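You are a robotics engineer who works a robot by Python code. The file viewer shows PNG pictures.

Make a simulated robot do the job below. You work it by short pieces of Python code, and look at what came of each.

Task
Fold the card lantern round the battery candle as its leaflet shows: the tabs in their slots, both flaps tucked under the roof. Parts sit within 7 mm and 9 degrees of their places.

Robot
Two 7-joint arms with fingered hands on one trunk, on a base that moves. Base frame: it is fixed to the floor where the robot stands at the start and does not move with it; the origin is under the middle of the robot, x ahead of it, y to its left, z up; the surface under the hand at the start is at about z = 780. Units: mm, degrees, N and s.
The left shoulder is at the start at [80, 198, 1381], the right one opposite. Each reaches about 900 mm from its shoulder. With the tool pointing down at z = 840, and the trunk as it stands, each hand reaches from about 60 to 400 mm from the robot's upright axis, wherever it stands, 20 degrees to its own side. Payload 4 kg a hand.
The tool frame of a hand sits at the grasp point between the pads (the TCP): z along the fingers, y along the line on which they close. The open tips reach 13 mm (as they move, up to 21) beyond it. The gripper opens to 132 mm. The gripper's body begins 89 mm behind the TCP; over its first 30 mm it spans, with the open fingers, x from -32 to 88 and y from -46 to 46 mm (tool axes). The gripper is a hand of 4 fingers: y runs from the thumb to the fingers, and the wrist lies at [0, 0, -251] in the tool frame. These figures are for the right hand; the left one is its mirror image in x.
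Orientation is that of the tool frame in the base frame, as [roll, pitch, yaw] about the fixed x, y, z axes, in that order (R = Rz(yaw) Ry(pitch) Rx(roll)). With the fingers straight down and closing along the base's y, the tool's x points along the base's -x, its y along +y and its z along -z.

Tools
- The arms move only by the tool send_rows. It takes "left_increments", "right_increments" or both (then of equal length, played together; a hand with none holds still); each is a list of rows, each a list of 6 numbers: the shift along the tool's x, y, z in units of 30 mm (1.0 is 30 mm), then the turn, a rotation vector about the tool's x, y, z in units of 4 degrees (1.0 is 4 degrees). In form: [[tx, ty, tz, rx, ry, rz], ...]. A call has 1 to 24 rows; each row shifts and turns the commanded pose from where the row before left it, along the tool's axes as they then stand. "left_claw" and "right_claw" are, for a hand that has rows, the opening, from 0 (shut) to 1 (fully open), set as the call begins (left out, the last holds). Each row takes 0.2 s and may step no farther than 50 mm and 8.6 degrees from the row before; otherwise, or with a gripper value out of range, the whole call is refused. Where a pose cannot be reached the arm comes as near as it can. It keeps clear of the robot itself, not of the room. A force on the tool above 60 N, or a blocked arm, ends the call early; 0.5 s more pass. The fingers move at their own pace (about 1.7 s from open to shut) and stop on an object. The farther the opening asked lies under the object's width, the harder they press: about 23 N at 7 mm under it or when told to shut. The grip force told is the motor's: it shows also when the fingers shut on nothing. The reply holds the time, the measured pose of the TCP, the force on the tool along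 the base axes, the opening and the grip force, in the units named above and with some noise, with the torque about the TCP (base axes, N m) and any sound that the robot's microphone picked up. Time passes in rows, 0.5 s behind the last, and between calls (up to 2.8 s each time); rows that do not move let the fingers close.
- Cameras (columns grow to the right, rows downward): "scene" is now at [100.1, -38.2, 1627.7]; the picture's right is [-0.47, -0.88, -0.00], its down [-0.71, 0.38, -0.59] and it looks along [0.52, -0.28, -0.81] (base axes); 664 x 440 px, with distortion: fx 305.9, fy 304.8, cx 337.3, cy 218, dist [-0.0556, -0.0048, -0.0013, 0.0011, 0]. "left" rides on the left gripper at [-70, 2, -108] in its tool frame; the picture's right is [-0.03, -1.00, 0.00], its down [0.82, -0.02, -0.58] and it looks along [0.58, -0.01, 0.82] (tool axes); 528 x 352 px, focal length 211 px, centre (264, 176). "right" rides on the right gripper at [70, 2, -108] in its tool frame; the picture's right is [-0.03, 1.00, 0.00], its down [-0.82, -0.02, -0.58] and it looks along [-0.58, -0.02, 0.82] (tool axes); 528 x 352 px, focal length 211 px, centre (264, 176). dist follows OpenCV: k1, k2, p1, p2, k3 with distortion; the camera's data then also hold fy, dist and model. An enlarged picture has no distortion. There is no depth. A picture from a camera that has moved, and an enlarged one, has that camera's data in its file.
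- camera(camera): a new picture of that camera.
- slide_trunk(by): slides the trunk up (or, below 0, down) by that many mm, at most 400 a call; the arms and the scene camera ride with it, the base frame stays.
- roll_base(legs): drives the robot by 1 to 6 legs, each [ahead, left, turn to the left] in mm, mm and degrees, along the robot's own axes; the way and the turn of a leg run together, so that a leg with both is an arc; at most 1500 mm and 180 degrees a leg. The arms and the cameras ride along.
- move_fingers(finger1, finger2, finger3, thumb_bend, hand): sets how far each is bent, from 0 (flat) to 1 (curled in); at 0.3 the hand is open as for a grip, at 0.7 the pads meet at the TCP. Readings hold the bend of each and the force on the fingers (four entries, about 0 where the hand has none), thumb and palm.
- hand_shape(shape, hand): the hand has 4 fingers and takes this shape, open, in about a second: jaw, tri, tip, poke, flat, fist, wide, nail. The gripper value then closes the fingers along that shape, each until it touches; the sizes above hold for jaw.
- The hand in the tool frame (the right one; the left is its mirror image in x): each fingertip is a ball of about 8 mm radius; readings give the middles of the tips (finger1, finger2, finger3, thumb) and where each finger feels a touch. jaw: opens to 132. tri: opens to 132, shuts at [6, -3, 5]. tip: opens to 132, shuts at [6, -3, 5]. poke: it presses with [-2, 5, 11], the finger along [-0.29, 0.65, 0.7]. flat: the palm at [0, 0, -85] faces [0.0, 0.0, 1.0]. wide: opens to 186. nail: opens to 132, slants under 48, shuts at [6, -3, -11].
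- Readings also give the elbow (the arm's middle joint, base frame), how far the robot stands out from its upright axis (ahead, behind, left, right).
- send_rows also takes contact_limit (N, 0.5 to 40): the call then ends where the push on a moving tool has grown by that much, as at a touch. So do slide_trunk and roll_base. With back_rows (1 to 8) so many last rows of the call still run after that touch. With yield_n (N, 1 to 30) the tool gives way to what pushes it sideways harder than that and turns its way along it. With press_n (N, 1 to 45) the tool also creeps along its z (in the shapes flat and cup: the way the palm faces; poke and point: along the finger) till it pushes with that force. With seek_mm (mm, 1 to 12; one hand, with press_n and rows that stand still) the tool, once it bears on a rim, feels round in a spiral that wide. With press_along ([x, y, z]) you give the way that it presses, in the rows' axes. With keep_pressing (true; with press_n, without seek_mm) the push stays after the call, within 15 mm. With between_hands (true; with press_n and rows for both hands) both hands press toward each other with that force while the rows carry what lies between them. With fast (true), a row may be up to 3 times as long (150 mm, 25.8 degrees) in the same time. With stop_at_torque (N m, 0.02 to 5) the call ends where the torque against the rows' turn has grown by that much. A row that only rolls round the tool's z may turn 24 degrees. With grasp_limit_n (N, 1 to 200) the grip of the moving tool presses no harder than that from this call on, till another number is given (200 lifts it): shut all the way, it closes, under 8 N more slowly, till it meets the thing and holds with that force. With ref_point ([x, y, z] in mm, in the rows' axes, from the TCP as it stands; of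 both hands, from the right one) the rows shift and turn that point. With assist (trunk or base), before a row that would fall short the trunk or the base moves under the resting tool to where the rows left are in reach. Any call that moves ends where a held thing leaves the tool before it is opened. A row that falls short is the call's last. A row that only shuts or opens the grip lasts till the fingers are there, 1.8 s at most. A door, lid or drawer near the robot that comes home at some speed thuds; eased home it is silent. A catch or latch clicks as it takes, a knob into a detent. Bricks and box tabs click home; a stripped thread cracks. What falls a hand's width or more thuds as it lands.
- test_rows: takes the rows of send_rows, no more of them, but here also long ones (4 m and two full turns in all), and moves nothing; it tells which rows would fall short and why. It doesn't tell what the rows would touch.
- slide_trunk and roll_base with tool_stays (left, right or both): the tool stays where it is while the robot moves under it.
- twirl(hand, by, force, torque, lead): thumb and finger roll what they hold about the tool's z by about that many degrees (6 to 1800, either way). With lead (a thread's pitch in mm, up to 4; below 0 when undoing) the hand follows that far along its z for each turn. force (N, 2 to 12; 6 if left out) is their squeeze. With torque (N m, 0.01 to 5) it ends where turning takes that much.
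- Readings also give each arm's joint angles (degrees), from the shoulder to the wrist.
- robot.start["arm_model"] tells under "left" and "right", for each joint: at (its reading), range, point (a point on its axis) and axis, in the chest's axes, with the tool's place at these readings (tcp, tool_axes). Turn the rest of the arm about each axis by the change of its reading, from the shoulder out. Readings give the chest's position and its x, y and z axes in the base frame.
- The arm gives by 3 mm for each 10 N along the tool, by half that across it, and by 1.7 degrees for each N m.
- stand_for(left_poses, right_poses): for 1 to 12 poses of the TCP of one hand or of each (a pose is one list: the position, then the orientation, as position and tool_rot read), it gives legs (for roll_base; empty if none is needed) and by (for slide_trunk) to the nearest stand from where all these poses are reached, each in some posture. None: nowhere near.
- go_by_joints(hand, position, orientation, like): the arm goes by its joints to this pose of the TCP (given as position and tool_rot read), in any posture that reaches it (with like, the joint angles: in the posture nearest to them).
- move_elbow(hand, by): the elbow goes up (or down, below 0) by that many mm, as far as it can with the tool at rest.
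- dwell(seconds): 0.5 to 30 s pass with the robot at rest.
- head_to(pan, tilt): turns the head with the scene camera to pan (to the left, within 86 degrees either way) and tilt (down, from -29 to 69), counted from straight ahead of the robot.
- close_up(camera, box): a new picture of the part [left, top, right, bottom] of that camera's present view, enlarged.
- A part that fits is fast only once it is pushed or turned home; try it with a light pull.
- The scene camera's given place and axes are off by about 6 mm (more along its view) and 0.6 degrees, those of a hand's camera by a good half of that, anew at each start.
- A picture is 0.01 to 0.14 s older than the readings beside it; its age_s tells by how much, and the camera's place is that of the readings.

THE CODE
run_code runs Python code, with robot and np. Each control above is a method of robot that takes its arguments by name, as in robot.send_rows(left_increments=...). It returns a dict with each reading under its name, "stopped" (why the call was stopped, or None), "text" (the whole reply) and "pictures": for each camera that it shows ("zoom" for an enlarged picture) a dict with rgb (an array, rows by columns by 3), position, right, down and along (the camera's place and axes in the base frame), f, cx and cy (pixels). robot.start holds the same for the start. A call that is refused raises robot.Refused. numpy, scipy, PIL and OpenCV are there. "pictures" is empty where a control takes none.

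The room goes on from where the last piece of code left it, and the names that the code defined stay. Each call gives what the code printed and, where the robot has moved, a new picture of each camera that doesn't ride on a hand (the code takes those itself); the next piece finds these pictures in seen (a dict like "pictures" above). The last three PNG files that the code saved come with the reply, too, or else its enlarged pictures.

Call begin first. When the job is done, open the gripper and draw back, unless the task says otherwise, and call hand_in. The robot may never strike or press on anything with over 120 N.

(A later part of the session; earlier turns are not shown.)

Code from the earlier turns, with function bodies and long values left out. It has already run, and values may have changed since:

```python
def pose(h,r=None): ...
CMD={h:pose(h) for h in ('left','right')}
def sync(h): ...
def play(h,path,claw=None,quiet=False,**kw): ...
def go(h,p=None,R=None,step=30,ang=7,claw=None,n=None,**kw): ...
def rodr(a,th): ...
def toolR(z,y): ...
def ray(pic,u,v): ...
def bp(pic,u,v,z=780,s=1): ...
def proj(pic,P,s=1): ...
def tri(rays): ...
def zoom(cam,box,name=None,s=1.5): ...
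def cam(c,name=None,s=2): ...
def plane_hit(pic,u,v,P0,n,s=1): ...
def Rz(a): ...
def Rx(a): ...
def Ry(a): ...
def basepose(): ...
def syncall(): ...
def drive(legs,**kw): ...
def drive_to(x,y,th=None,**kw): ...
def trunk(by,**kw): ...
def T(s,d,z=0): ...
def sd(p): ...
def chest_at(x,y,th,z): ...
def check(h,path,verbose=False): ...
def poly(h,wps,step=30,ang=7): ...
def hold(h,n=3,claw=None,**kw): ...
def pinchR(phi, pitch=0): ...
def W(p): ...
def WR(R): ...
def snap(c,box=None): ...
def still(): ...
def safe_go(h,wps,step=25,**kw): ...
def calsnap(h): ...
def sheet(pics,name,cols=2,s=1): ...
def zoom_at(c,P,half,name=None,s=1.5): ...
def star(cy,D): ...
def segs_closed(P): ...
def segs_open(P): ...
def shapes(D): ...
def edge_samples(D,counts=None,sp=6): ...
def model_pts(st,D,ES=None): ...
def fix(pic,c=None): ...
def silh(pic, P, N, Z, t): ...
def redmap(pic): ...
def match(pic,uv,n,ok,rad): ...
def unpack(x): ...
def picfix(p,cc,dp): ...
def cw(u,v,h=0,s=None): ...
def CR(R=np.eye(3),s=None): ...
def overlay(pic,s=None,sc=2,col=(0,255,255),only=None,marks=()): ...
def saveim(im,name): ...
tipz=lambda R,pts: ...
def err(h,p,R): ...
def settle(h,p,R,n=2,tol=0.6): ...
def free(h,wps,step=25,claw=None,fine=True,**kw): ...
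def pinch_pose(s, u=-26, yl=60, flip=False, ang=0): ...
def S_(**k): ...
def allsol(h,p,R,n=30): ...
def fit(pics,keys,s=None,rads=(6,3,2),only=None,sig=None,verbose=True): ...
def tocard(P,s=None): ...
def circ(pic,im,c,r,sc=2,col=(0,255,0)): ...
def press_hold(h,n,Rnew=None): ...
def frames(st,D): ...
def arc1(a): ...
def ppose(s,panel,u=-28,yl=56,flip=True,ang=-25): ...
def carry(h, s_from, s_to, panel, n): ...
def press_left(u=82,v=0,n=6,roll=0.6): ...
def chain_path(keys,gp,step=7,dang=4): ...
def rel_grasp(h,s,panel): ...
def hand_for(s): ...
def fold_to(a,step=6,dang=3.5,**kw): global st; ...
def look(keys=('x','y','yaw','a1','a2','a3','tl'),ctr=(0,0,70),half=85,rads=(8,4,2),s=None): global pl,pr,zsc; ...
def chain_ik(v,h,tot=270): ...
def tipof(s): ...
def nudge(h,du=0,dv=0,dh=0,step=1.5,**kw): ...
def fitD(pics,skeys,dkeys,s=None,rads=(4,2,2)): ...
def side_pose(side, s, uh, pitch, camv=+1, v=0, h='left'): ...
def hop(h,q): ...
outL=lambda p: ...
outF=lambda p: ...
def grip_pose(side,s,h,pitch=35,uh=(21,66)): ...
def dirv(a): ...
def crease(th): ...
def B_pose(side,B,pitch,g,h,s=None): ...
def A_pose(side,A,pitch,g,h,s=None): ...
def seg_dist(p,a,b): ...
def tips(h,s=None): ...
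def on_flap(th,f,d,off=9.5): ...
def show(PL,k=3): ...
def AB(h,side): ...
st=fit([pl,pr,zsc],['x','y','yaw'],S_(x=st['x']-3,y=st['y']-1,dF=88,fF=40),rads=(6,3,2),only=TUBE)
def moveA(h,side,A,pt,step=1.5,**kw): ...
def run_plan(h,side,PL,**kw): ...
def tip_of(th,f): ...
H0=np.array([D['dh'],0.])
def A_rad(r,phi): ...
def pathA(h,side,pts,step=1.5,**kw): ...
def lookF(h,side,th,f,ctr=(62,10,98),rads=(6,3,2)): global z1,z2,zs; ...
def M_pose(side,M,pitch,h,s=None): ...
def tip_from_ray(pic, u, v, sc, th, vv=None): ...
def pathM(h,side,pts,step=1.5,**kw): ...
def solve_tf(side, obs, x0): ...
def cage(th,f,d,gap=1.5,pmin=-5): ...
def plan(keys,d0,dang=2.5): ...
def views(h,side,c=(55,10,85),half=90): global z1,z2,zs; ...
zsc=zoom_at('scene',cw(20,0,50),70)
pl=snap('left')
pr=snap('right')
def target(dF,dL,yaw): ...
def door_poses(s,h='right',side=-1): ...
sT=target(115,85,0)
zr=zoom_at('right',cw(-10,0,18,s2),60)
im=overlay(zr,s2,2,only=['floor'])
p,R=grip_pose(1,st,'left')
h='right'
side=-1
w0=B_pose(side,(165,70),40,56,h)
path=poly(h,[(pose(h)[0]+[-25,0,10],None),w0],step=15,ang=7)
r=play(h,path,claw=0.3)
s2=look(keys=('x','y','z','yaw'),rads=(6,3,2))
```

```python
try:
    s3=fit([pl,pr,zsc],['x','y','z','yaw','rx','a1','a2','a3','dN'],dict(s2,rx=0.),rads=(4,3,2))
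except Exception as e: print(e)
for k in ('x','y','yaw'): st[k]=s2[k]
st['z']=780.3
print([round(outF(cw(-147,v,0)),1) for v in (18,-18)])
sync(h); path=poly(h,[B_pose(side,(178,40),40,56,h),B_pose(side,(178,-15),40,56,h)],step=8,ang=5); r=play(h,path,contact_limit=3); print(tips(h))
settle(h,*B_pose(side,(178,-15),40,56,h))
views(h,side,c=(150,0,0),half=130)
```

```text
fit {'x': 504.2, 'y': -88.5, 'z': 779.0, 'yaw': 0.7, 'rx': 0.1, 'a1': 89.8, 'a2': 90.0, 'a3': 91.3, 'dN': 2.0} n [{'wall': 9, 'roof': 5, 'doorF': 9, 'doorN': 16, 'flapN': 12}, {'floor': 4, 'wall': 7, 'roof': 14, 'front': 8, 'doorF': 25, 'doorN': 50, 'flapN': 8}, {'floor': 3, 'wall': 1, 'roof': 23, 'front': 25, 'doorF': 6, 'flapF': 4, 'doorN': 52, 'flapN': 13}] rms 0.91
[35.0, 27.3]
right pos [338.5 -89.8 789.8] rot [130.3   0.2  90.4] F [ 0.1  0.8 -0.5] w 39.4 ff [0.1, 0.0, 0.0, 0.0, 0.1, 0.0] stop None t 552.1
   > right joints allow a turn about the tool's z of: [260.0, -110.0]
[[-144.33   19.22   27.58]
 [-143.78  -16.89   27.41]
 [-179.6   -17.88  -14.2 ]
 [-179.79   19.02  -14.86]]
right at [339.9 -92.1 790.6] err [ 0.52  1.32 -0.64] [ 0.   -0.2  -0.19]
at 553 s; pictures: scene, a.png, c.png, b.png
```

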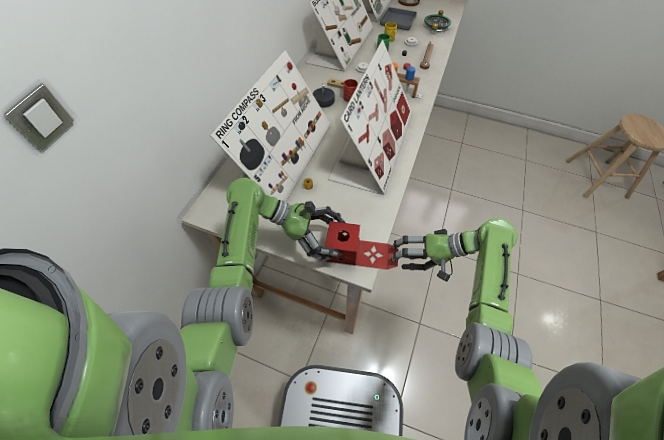

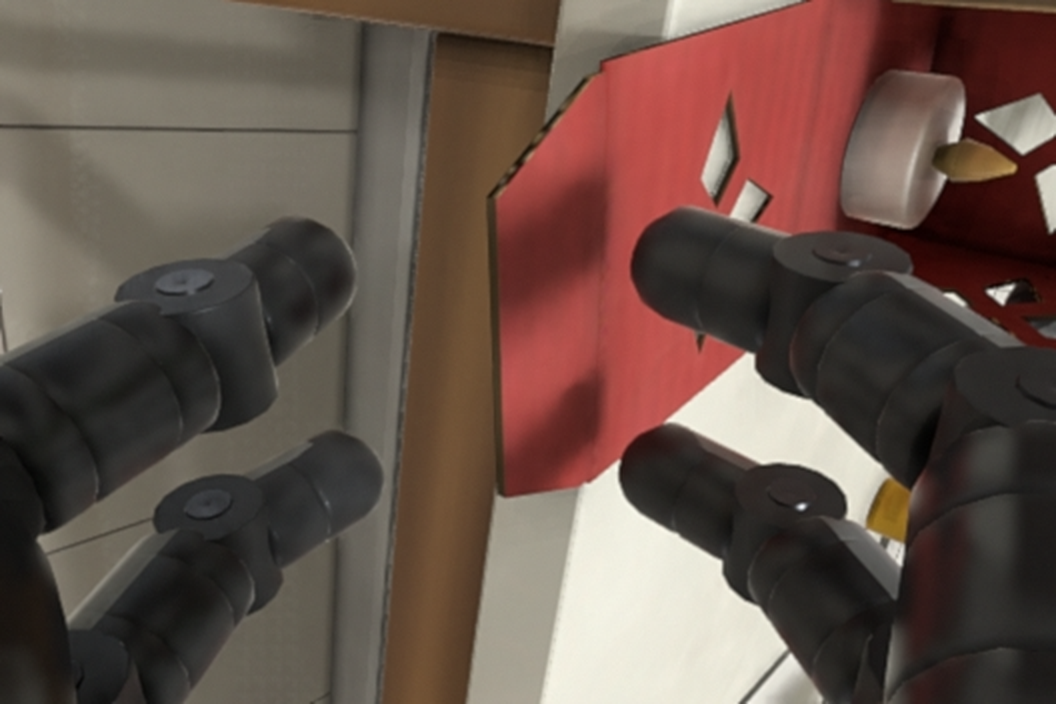

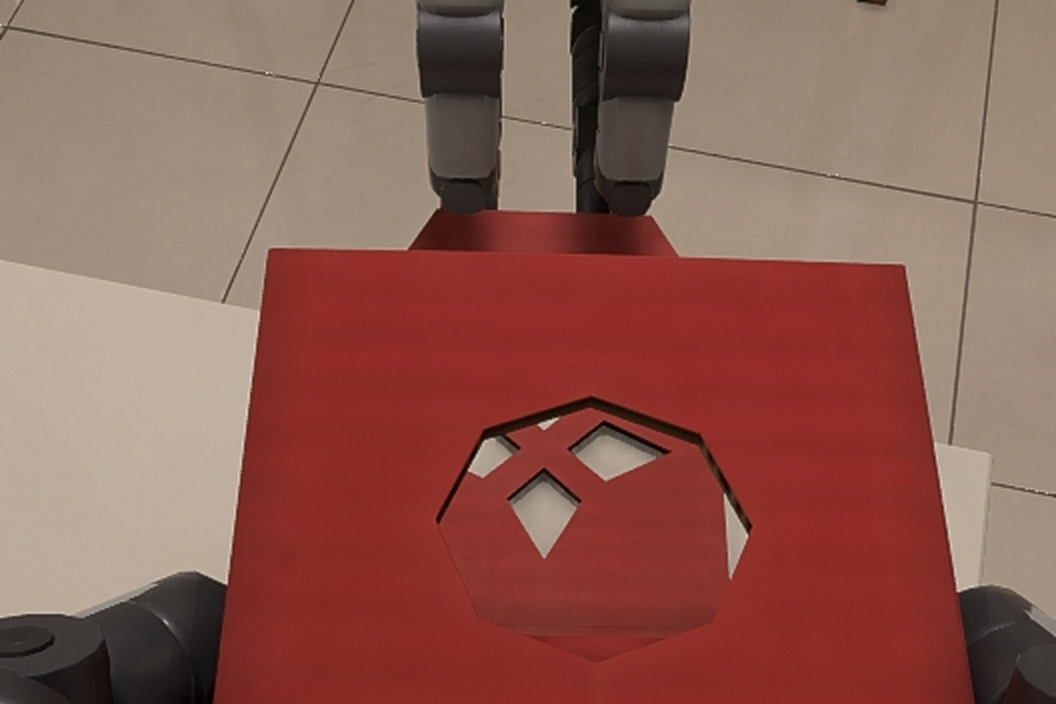

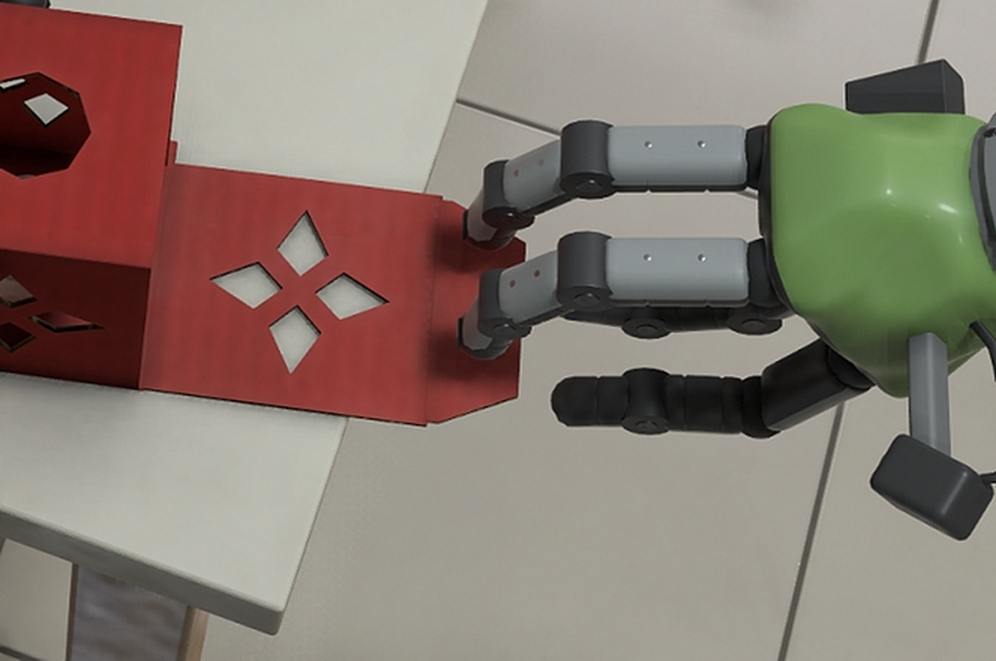

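```python
sync(h)
r=play(h,poly(h,[B_pose(side,(147,-15),38,56,h)],step=5,ang=3),contact_limit=3); print(AB(h,side))
arc=lambda th:B_pose(side,on_flap(th,0,18-11*th/88),38,56,h)
r=play(h,poly(h,[arc(0)],step=3)+[arc(t) for t in np.arange(2.5,62.6,2.5)],contact_limit=4); print(AB(h,side),r.get(h+'_touch'),r['left_force'])
views(h,side,c=(85,0,80),half=130)
```

```text
right pos [368.7 -88.6 789.4] rot [128.2  -0.3  90.6] F [-0.6 -0.2 -0.9] w 39.4 ff [0.1, 0.0, 0.0, 0.0, 0.0, 0.1] stop None t 555.1
   > right joints allow a turn about the tool's z of: [260.0, -110.0]
(array([114.52,  27.88]), array([148.59, -15.43]))
right pos [420.9 -90.5 886.9] rot [128.2  -0.3  90.5] F [-0.6 -0.6 -0.5] w 39.8 ff [0.1, 0.1, 0.2, 0.1, 0.4, 0.0] stop None t 561.2
   > right joints allow a turn about the tool's z of: [240.0, -130.0]
(array([ 62.35, 125.38]), array([96.85, 81.53])) None [0.0, -0.4, 0.8]
at 561 s; pictures: scene, a.png, c.png, b.png
```

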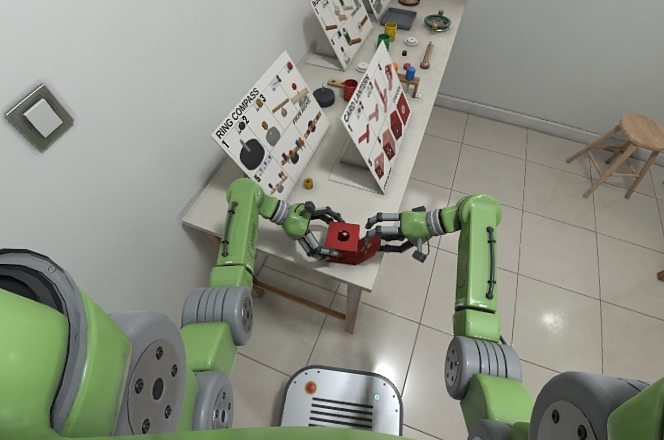

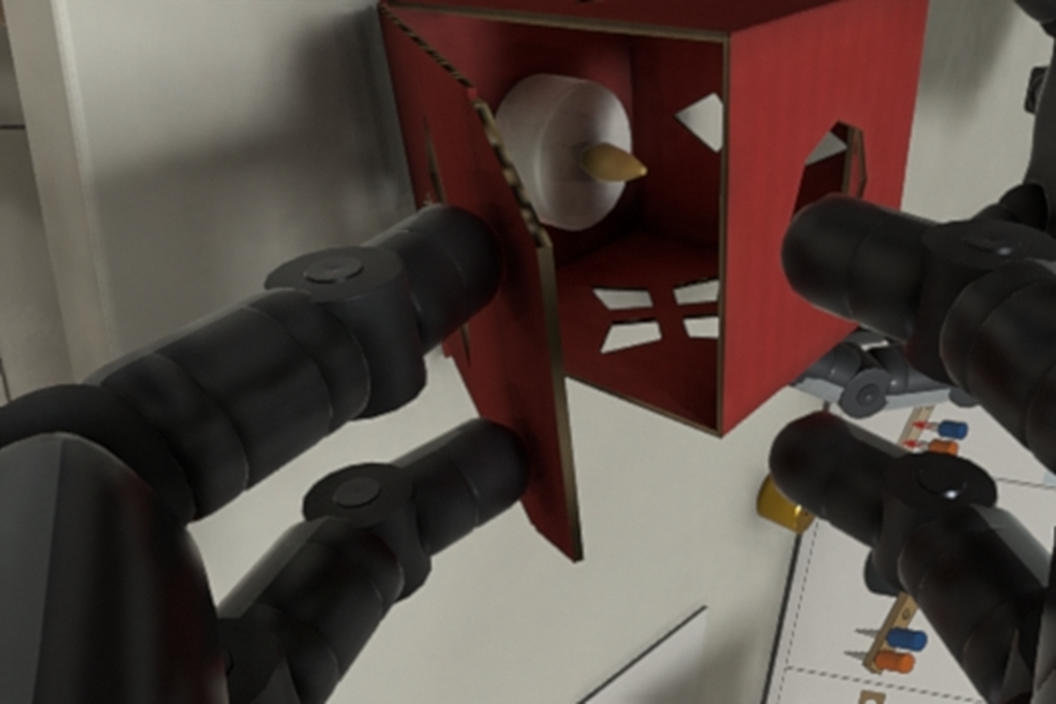

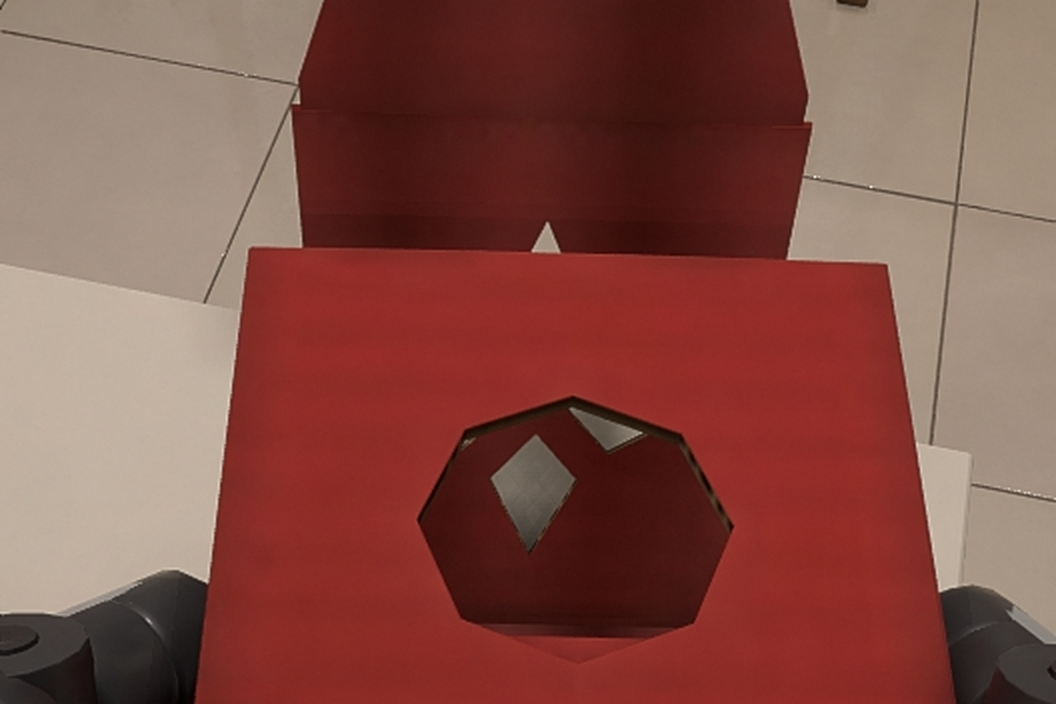

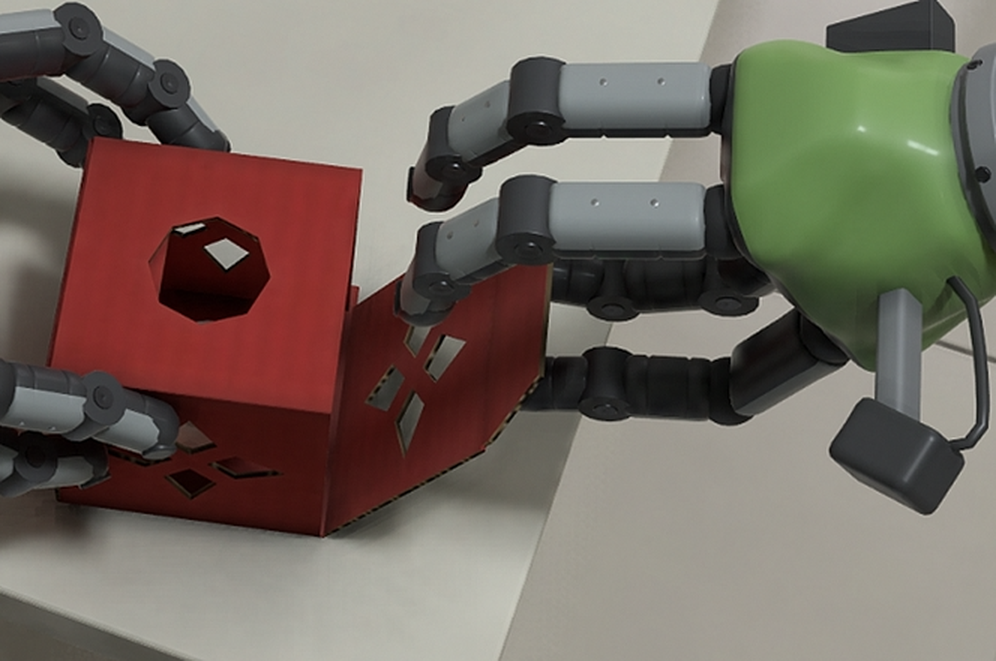

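```python
arc2=lambda th:B_pose(side,on_flap(th,0,10.2+(th-62.5)/26*6,9),38,56,h)
r=play(h,[arc2(t) for t in np.arange(65,88.6,2.35)],contact_limit=4); print(AB(h,side),r.get(h+'_touch'),r['left_force'])
for f in (8,16,23,29,34):
    th=90-np.degrees((max(0,39.9+3.9*np.tan(np.radians(f))+0.8/np.cos(np.radians(f))-41.7))/87.7)
    B=on_flap(th,f+90-th,16,8.6)
    r=play(h,poly(h,[B_pose(side,B,38,56,h)],step=1.2)+[B_pose(side,B,38,56,h)]*2,contact_limit=4,quiet=True)
    F=CR().T@np.array(r.get(h+'_mean force',r[h+'_force'])); print(f,B,AB(h,side)[1],F.round(1),r[h+'_finger forces'],r['stopped'])
    if r['stopped'] or np.linalg.norm(F)>4: break
views(h,side,c=(45,10,95),half=90)
```

```text
right pos [463.9 -89.4 908.6] rot [128.2  -0.3  90.5] F [ 0.1 -0.1 -0.5] w 39.8 ff [0.1, 0.1, 0.0, 0.0, 0.2, 0.1] stop None t 563.8
   > right joints allow a turn about the tool's z of: [240.0, -140.0]
(array([ 19.34, 147.08]), array([ 53.84, 103.23])) None [-0.1, 0.1, -0.1]
8 [ 47.99 104.74] [ 49.33 103.93] [-0.8  0.2 -0.1] [0.1, 0.1, 0.6, 0.0, 0.2, 0.1] None
16 [ 45.71 105.45] [ 47.44 106.15] [-2.5 -0.4  0.5] [0.1, 0.1, 2.0, 0.1, 0.5, 0.0] None
23 [ 44.09 105.79] [ 47.18 106.31] [-3.6 -0.4  0.8] [0.0, 0.0, 3.5, 0.0, 0.2, 0.0] None
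29 [ 42.74 105.85] [ 44.72 106.03] [-5.2 -0.3  1.3] [0.0, 0.0, 5.4, 0.2, 0.1, 0.0] None
at 569 s; pictures: scene, a.png, c.png, b.png
```

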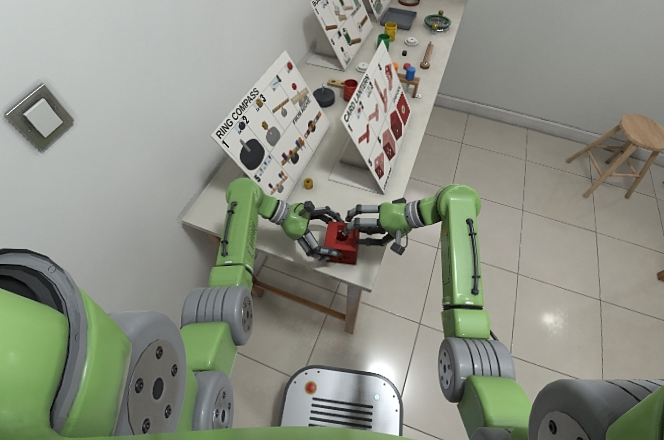

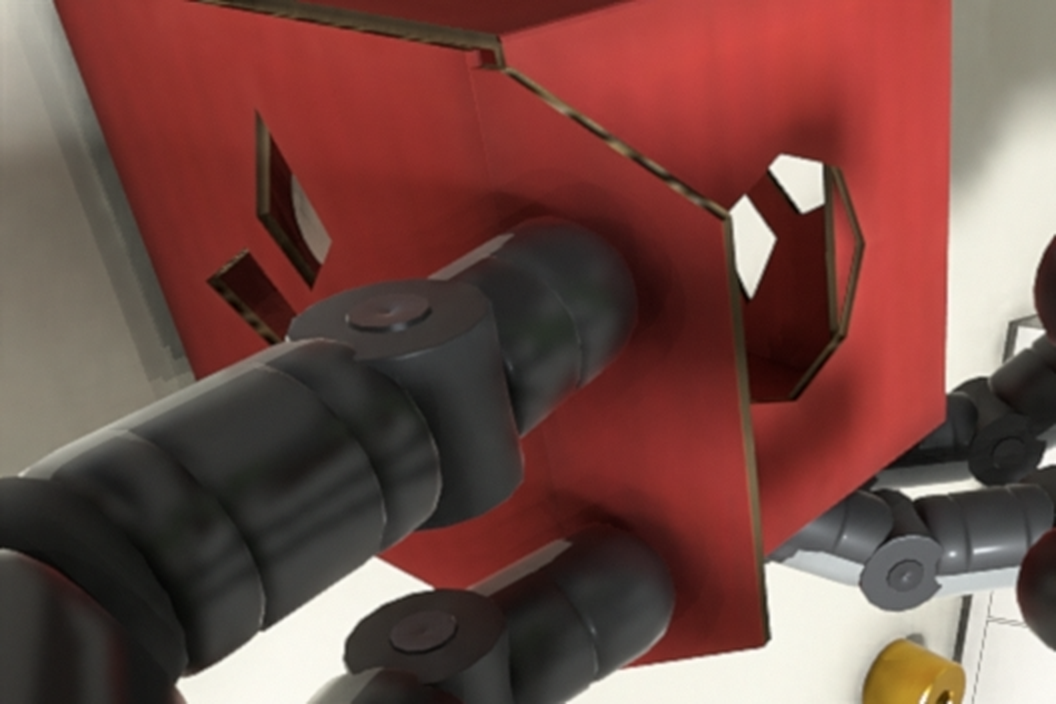

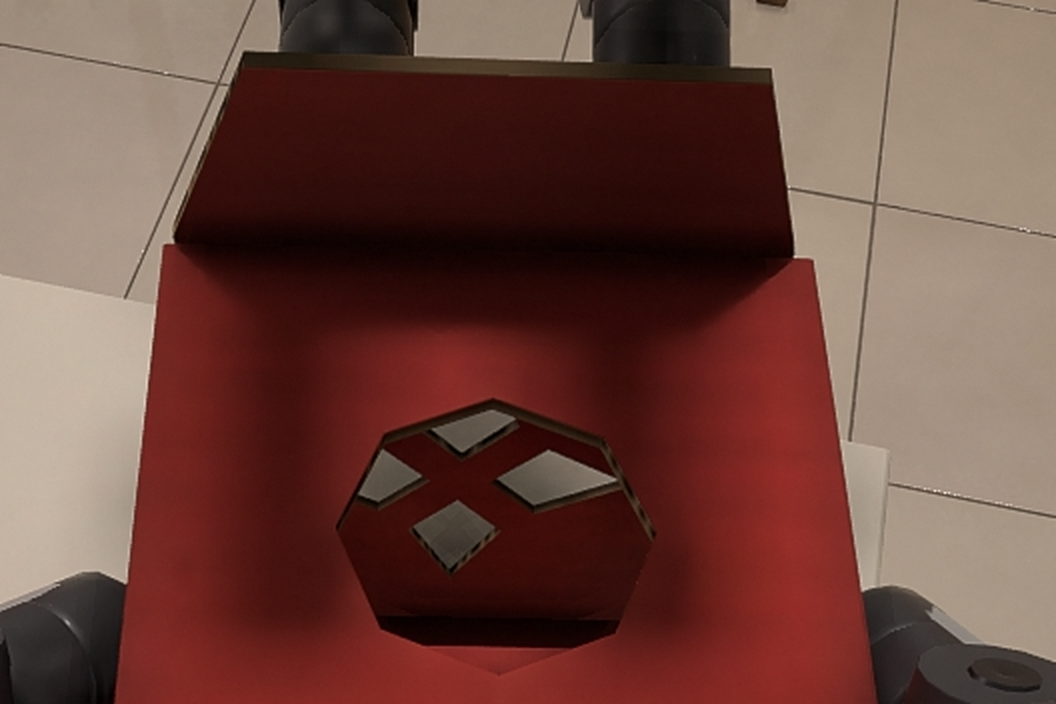

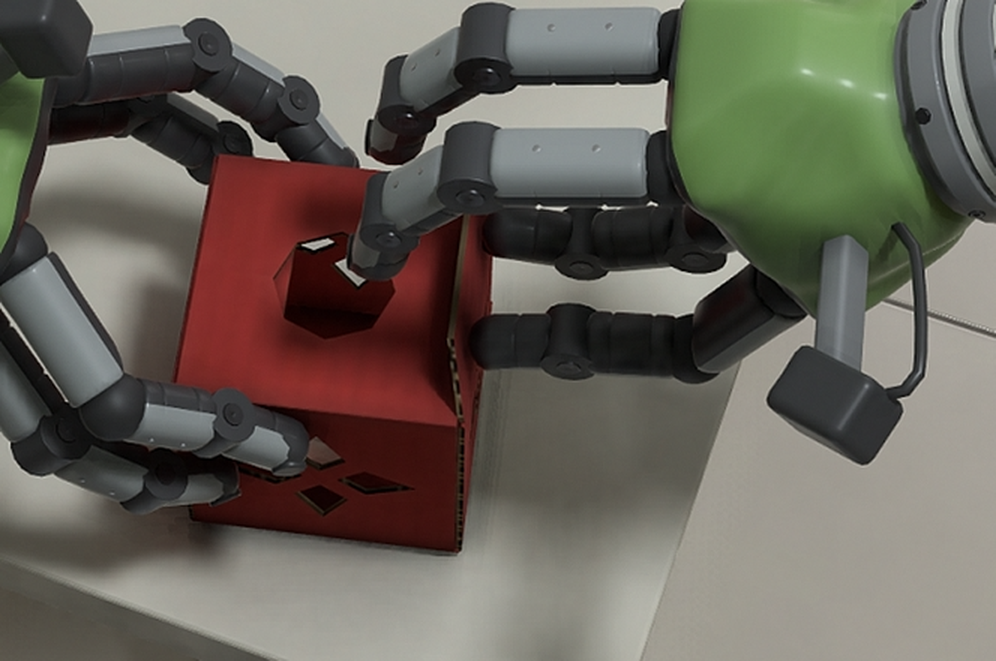

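```python
path=poly(h,[B_pose(side,(55,103),38,56,h)],step=1.5)+[B_pose(side,on_flap(t,8,14,9.5),38,56,h) for t in np.arange(84,51,-2.5)]
r=play(h,path,quiet=True)
r=play(h,poly(h,[B_pose(side,(158,78),38,56,h)],step=6)); print(AB(h,side))
st['dN']=57; st['fN']=12
s2=look(keys=('x','y','z','yaw','dN','fN'),rads=(8,4,2),ctr=(-40,0,70))
```

```text
right pos [358.7 -89.2 882.6] rot [128.4  -0.3  90.5] F [-0.7  0.3 -0.1] w 40.0 ff [0.1, 0.1, 0.1, 0.1, 0.0, 0.0] stop None t 575.5
   > right joints allow a turn about the tool's z of: [240.0, -130.0]
(array([124.46, 121.  ]), array([158.98,  77.36]))
fit {'x': 504.4, 'y': -89.8, 'z': 780.5, 'yaw': 0.1, 'dN': 66.0, 'fN': 2.4} n [{'floor': 2, 'wall': 9, 'roof': 4, 'front': 5, 'doorF': 16, 'doorN': 12, 'flapN': 4}, {'floor': 2, 'wall': 6, 'roof': 15, 'doorF': 14, 'doorN': 23, 'flapN': 8}, {'floor': 2, 'wall': 2, 'roof': 22, 'front': 24, 'doorF': 6, 'flapF': 5, 'doorN': 45, 'flapN': 16}] rms 0.89
at 576 s; pictures: scene, a.png, b.png, c.png
```

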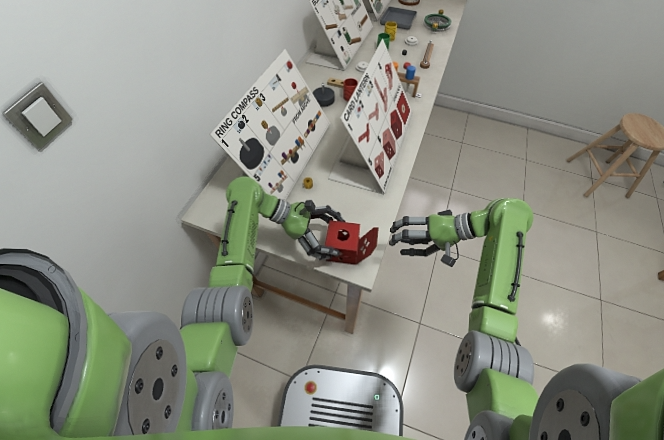

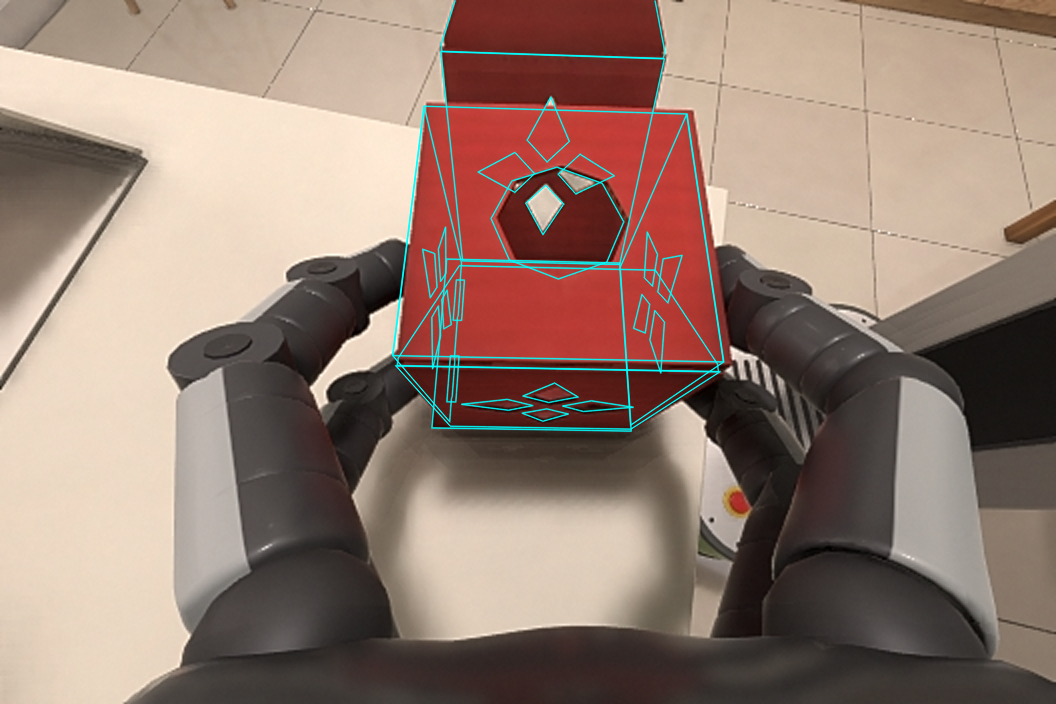

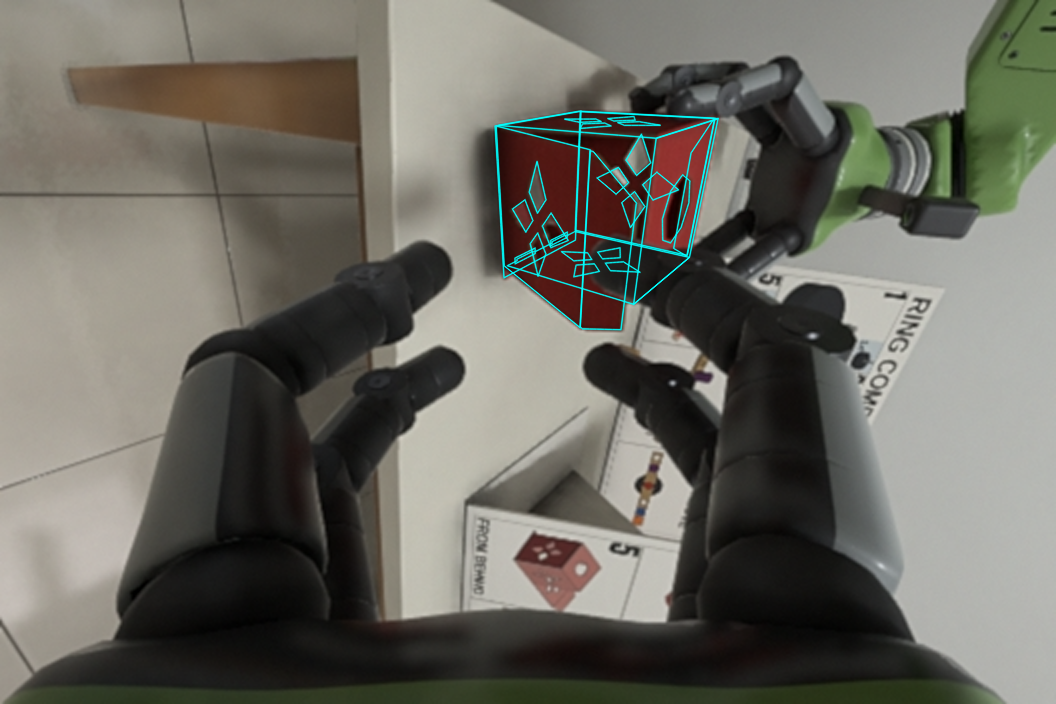

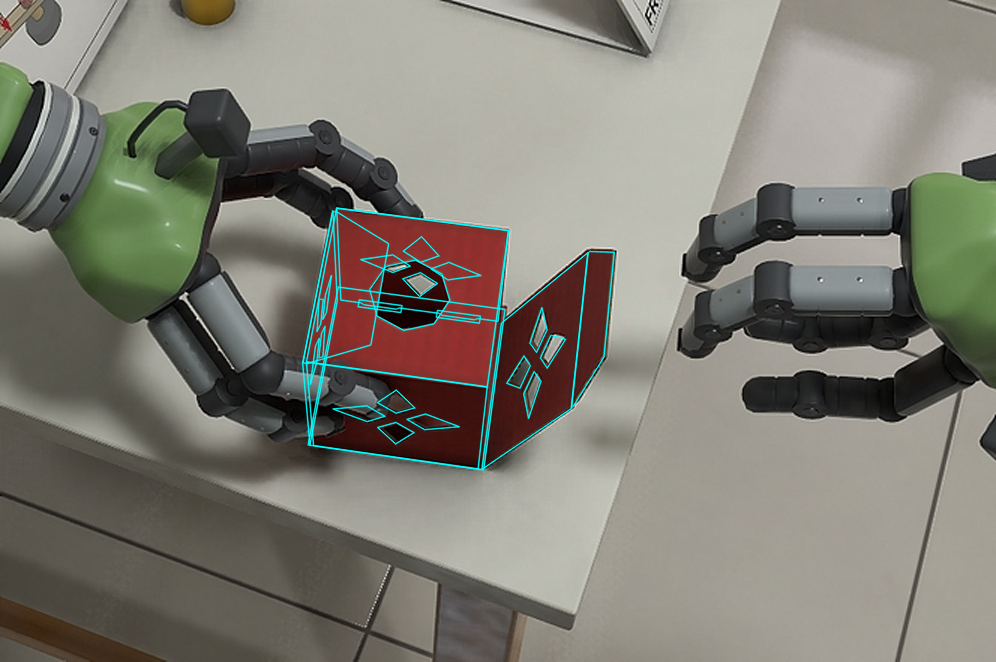

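```python
for k in ('x','y','yaw','dN','fN'): st[k]=s2[k]
st['y']=-89.3; st['yaw']=0.3
sync(h)
path=poly(h,[B_pose(side,on_flap(60,2,23,10),38,56,h)],step=6)+[B_pose(side,on_flap(t,2,24,9),38,56,h) for t in np.arange(62,88.1,2.6)]
r=play(h,path,contact_limit=4); print(AB(h,side))
for f,d in ((8,24),(16,23.7),(24,23.3),(31,22.8),(37,22.2),(43,21.5),(49,21)):
    th=90-np.degrees((max(0,39.9+3.9*np.tan(np.radians(f))+0.8/np.cos(np.radians(f))-41.7))/87.7)
    B=on_flap(th,f+90-th,d,8.6)
    r=play(h,poly(h,[B_pose(side,B,38,56,h)],step=1.5)+[B_pose(side,B,38,56,h)]*2,contact_limit=4,quiet=True)
    F=CR().T@np.array(r.get(h+'_mean force',r[h+'_force'])); print(f,B,AB(h,side)[1],F.round(1),r[h+'_finger forces'],r['stopped'])
    if r['stopped'] or np.linalg.norm(F)>5: break
views(h,side,c=(45,10,95),half=90)
```

```text
right pos [463.4 -89.6 918.1] rot [127.9   0.   90.4] F [0.6 0.  0.3] w 40.0 ff [0.0, 0.0, 0.1, 0.0, 0.2, 0.0] stop None t 580.5
   > right joints allow a turn about the tool's z of: [230.0, -140.0]
(array([ 20.14, 156.69]), array([ 54.28, 112.74]))
8 [ 46.88 112.66] [ 46.73 113.82] [-1.  -0.2  0.2] [0.1, 0.1, 1.1, 0.0, 0.0, 0.0] None
16 [ 43.58 112.85] [ 43.81 113.3 ] [-2.7 -0.8  0.9] [0.0, 0.1, 2.7, 0.0, 0.0, 0.1] None
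24 [ 40.89 112.48] [ 41.08 113.45] [-2.9 -0.1  1. ] [0.0, 0.0, 2.7, 0.1, 0.1, 0.0] None
31 [ 38.81 111.66] [ 39.98 112.75] [-4.1 -0.4  1.6] [0.0, 0.0, 4.1, 0.0, 0.0, 0.0] None
37 [ 37.35 110.58] [ 37.92 111.38] [-4.1  0.2  1.9] [0.1, 0.0, 4.9, 0.1, 0.0, 0.1] None
43 [ 36.26 109.24] [ 38.3  111.65] [-4.7  0.5  2.1] [0.0, 0.0, 4.5, 0.0, 0.8, 0.1] None
at 588 s; pictures: scene, a.png, c.png, b.png
```

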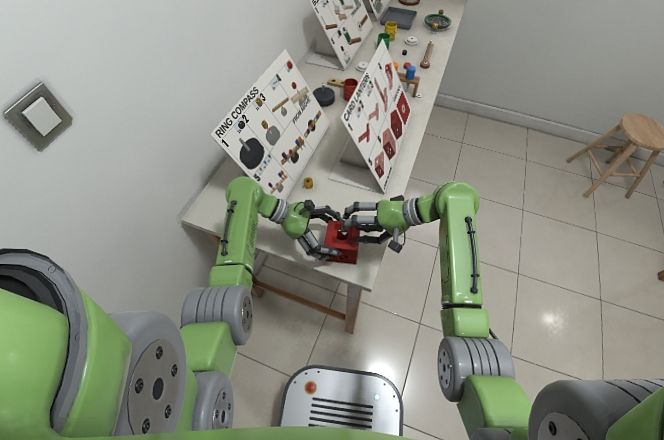

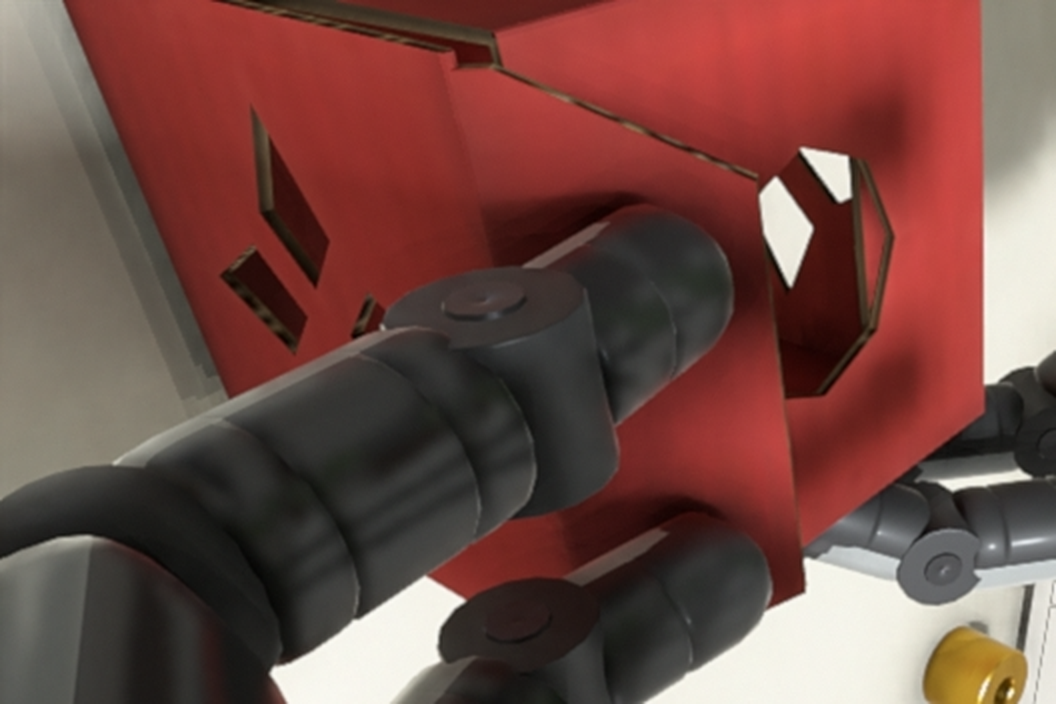

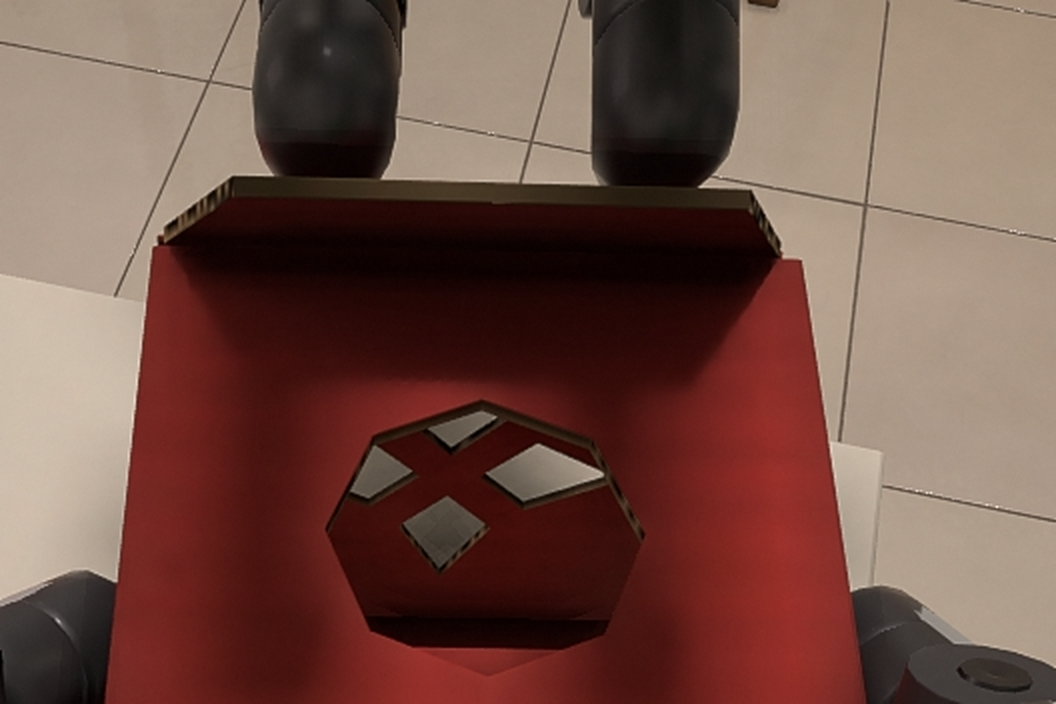

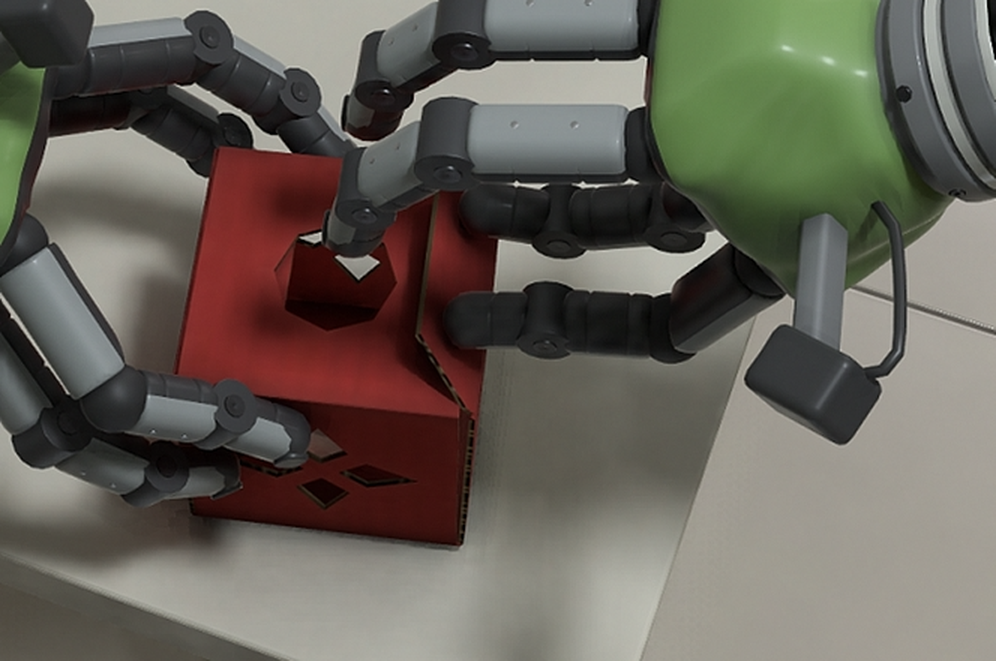

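```python
path=poly(h,[B_pose(side,(48,113),38,56,h)],step=1.5)+[B_pose(side,on_flap(t,20,21,10),38,56,h) for t in np.arange(86,54,-2.6)]
r=play(h,path,quiet=True)
r=play(h,poly(h,[B_pose(side,(135,100),45,56,h)],step=6)); print(AB(h,side))
r=play(h,poly(h,[M_pose(side,(112,150),65,h)],step=8,ang=5),claw=0,grasp_limit_n=14); r=hold(h,4); print(tips(h))
st['dN']=64; st['fN']=20
s2=look(keys=('x','y','z','yaw','dN','fN'),rads=(8,4,2),ctr=(-40,0,70)); print(tip_of(s2['dN'],s2['fN']))
```

```text
right pos [386.3 -90.5 904.8] rot [134.5   0.1  90.3] F [ 0.5  0.4 -0.1] w 40.2 ff [0.1, 0.0, 0.0, 0.0, 0.0, 0.1] stop None t 594.0
   > right joints allow a turn about the tool's z of: [230.0, -140.0]
(array([ 95.21, 140.86]), array([134.6 , 101.48]))
right pos [391.2 -90.2 934.3] rot [154.7   0.   90.4] F [-0.2  0.5  0.2] w 8.4 ff [0.0, 0.1, 0.0, 0.0, 0.1, 0.1] stop None t 595.5
   > right joints allow a turn about the tool's z of: [210.0, -170.0]
right pos [391.4 -90.3 934.5] rot [154.6  -0.1  90.4] F [0.7 0.1 1.4] w 0.0 ff [0.0, 0.0, 0.0, 0.0, 0.1, 0.0] stop None t 596.5
   > right joints allow a turn about the tool's z of: [210.0, -170.0]
[[-104.08   17.91  152.53]
 [-104.46  -18.39  152.7 ]
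 [-114.31  -18.9   148.02]
 [-113.61   17.4   148.11]]
fit {'x': 505.1, 'y': -90.0, 'z': 781.5, 'yaw': 0.0, 'dN': 65.3, 'fN': 29.8} n [{'floor': 2, 'wall': 9, 'roof': 4, 'front': 5, 'doorF': 17, 'doorN': 12, 'flapN': 4}, {'wall': 4, 'roof': 20, 'doorF': 10, 'flapF': 1, 'doorN': 26, 'flapN': 6}, {'floor': 2, 'wall': 2, 'roof': 22, 'front': 25, 'doorF': 6, 'flapF': 5, 'doorN': 38, 'flapN': 5}] rms 1.0
[ 75.92 107.74]
at 597 s; pictures: scene, a.png, b.png, c.png
```

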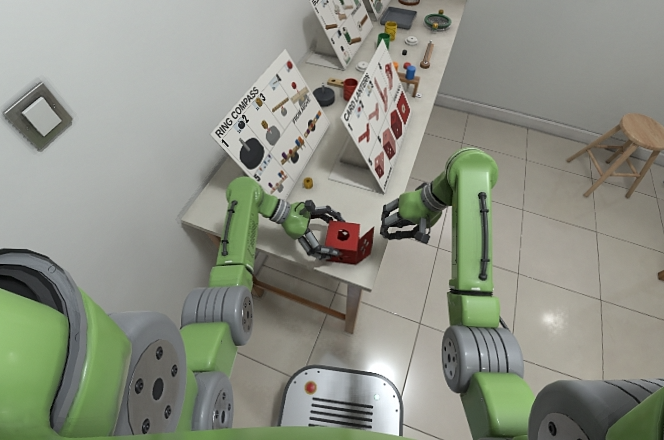

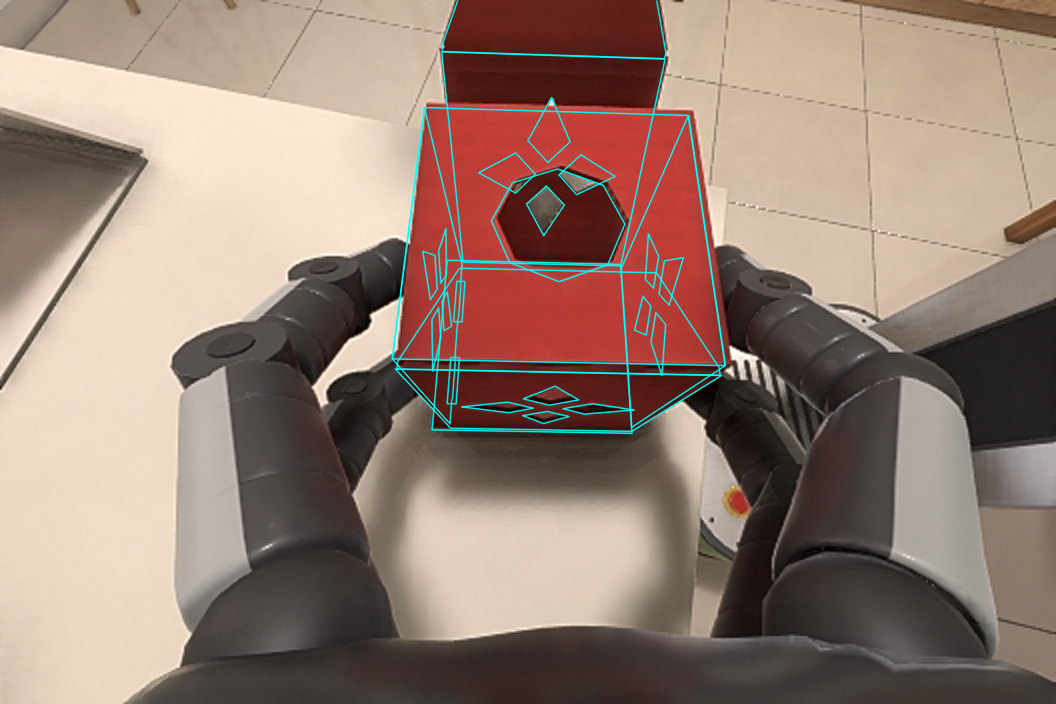

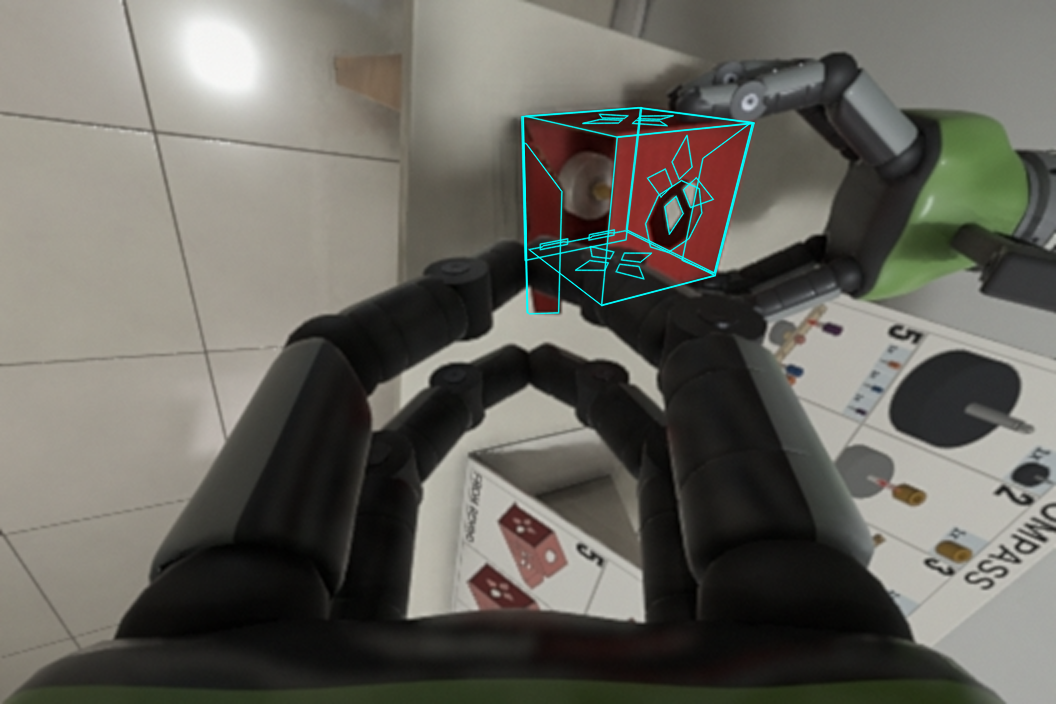

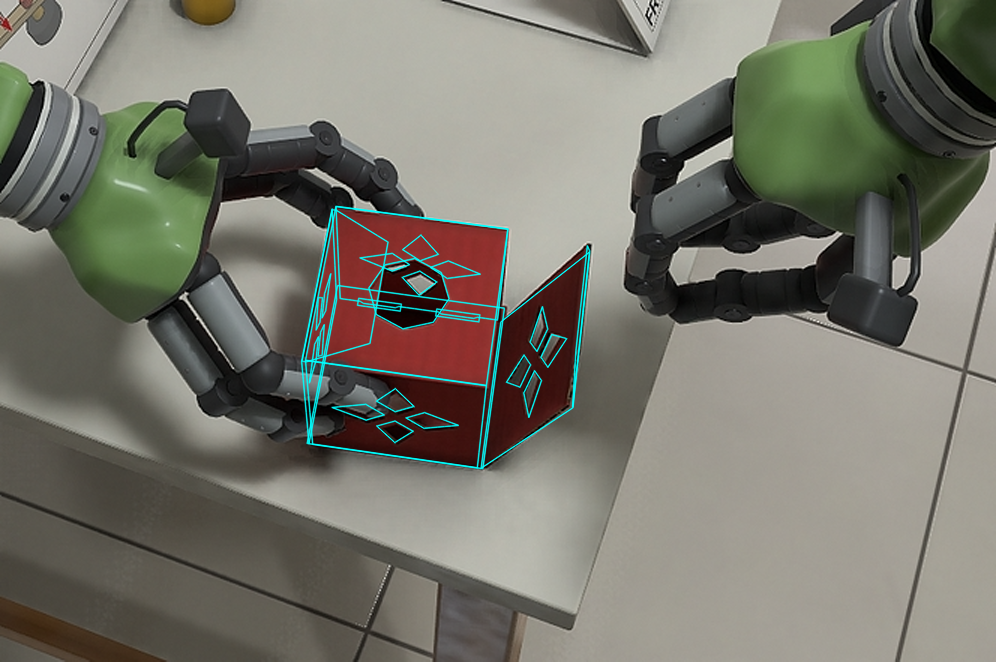

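```python
st.update(x=504.7,y=-89.7,z=780.6,yaw=0.2,dN=65.3,fN=29)
tp=tocard(cw(-75.9,0,107.7,s2)); tp=np.array([-tp[0],tp[2]]); print(tp,np.linalg.norm(tp-H0),np.degrees(np.arctan2(tp[1],tp[0]-H0[0])))
sync(h); path=poly(h,[M_pose(side,tp+30*dirv(84),80,h),M_pose(side,tp+13*dirv(84),80,h)],step=5,ang=4); print(check(h,path)[0])
r=play(h,path,contact_limit=2); settle(h,*M_pose(side,tp+13*dirv(84),80,h)); print(tips(h))
s3=lookF(h,side,65,29,ctr=(72,10,104))
```

```text
[ 75.54 108.58] 113.72892473178297 72.68972283285488
0.00044519920209663746
right pos [425.6 -90.3 907.1] rot [170.    0.1  90.2] F [ 0.5  0.  -0.6] w 0.0 ff [0.1, 0.1, 0.0, 0.0, 0.0, 0.0] stop None t 599.4
   > right joints allow a turn about the tool's z of: [200.0, -180.0]
right at [427.1 -88.9 906.6] err [-0.17 -1.07  0.43] [0.2 0.  0. ]
[[-69.37  19.36 121.9 ]
 [-69.74 -16.94 122.37]
 [-80.47 -17.45 120.48]
 [-79.73  18.85 120.18]]
fit {'dN': 68.3, 'fN': 27.2} n [{'doorN': 7, 'flapN': 1}, {'doorN': 9, 'flapN': 1}, {'doorN': 12, 'flapN': 5}] rms 0.97
tip [ 71.48 109.54]
at 600 s; pictures: scene, a.png, b.png, c.png
```

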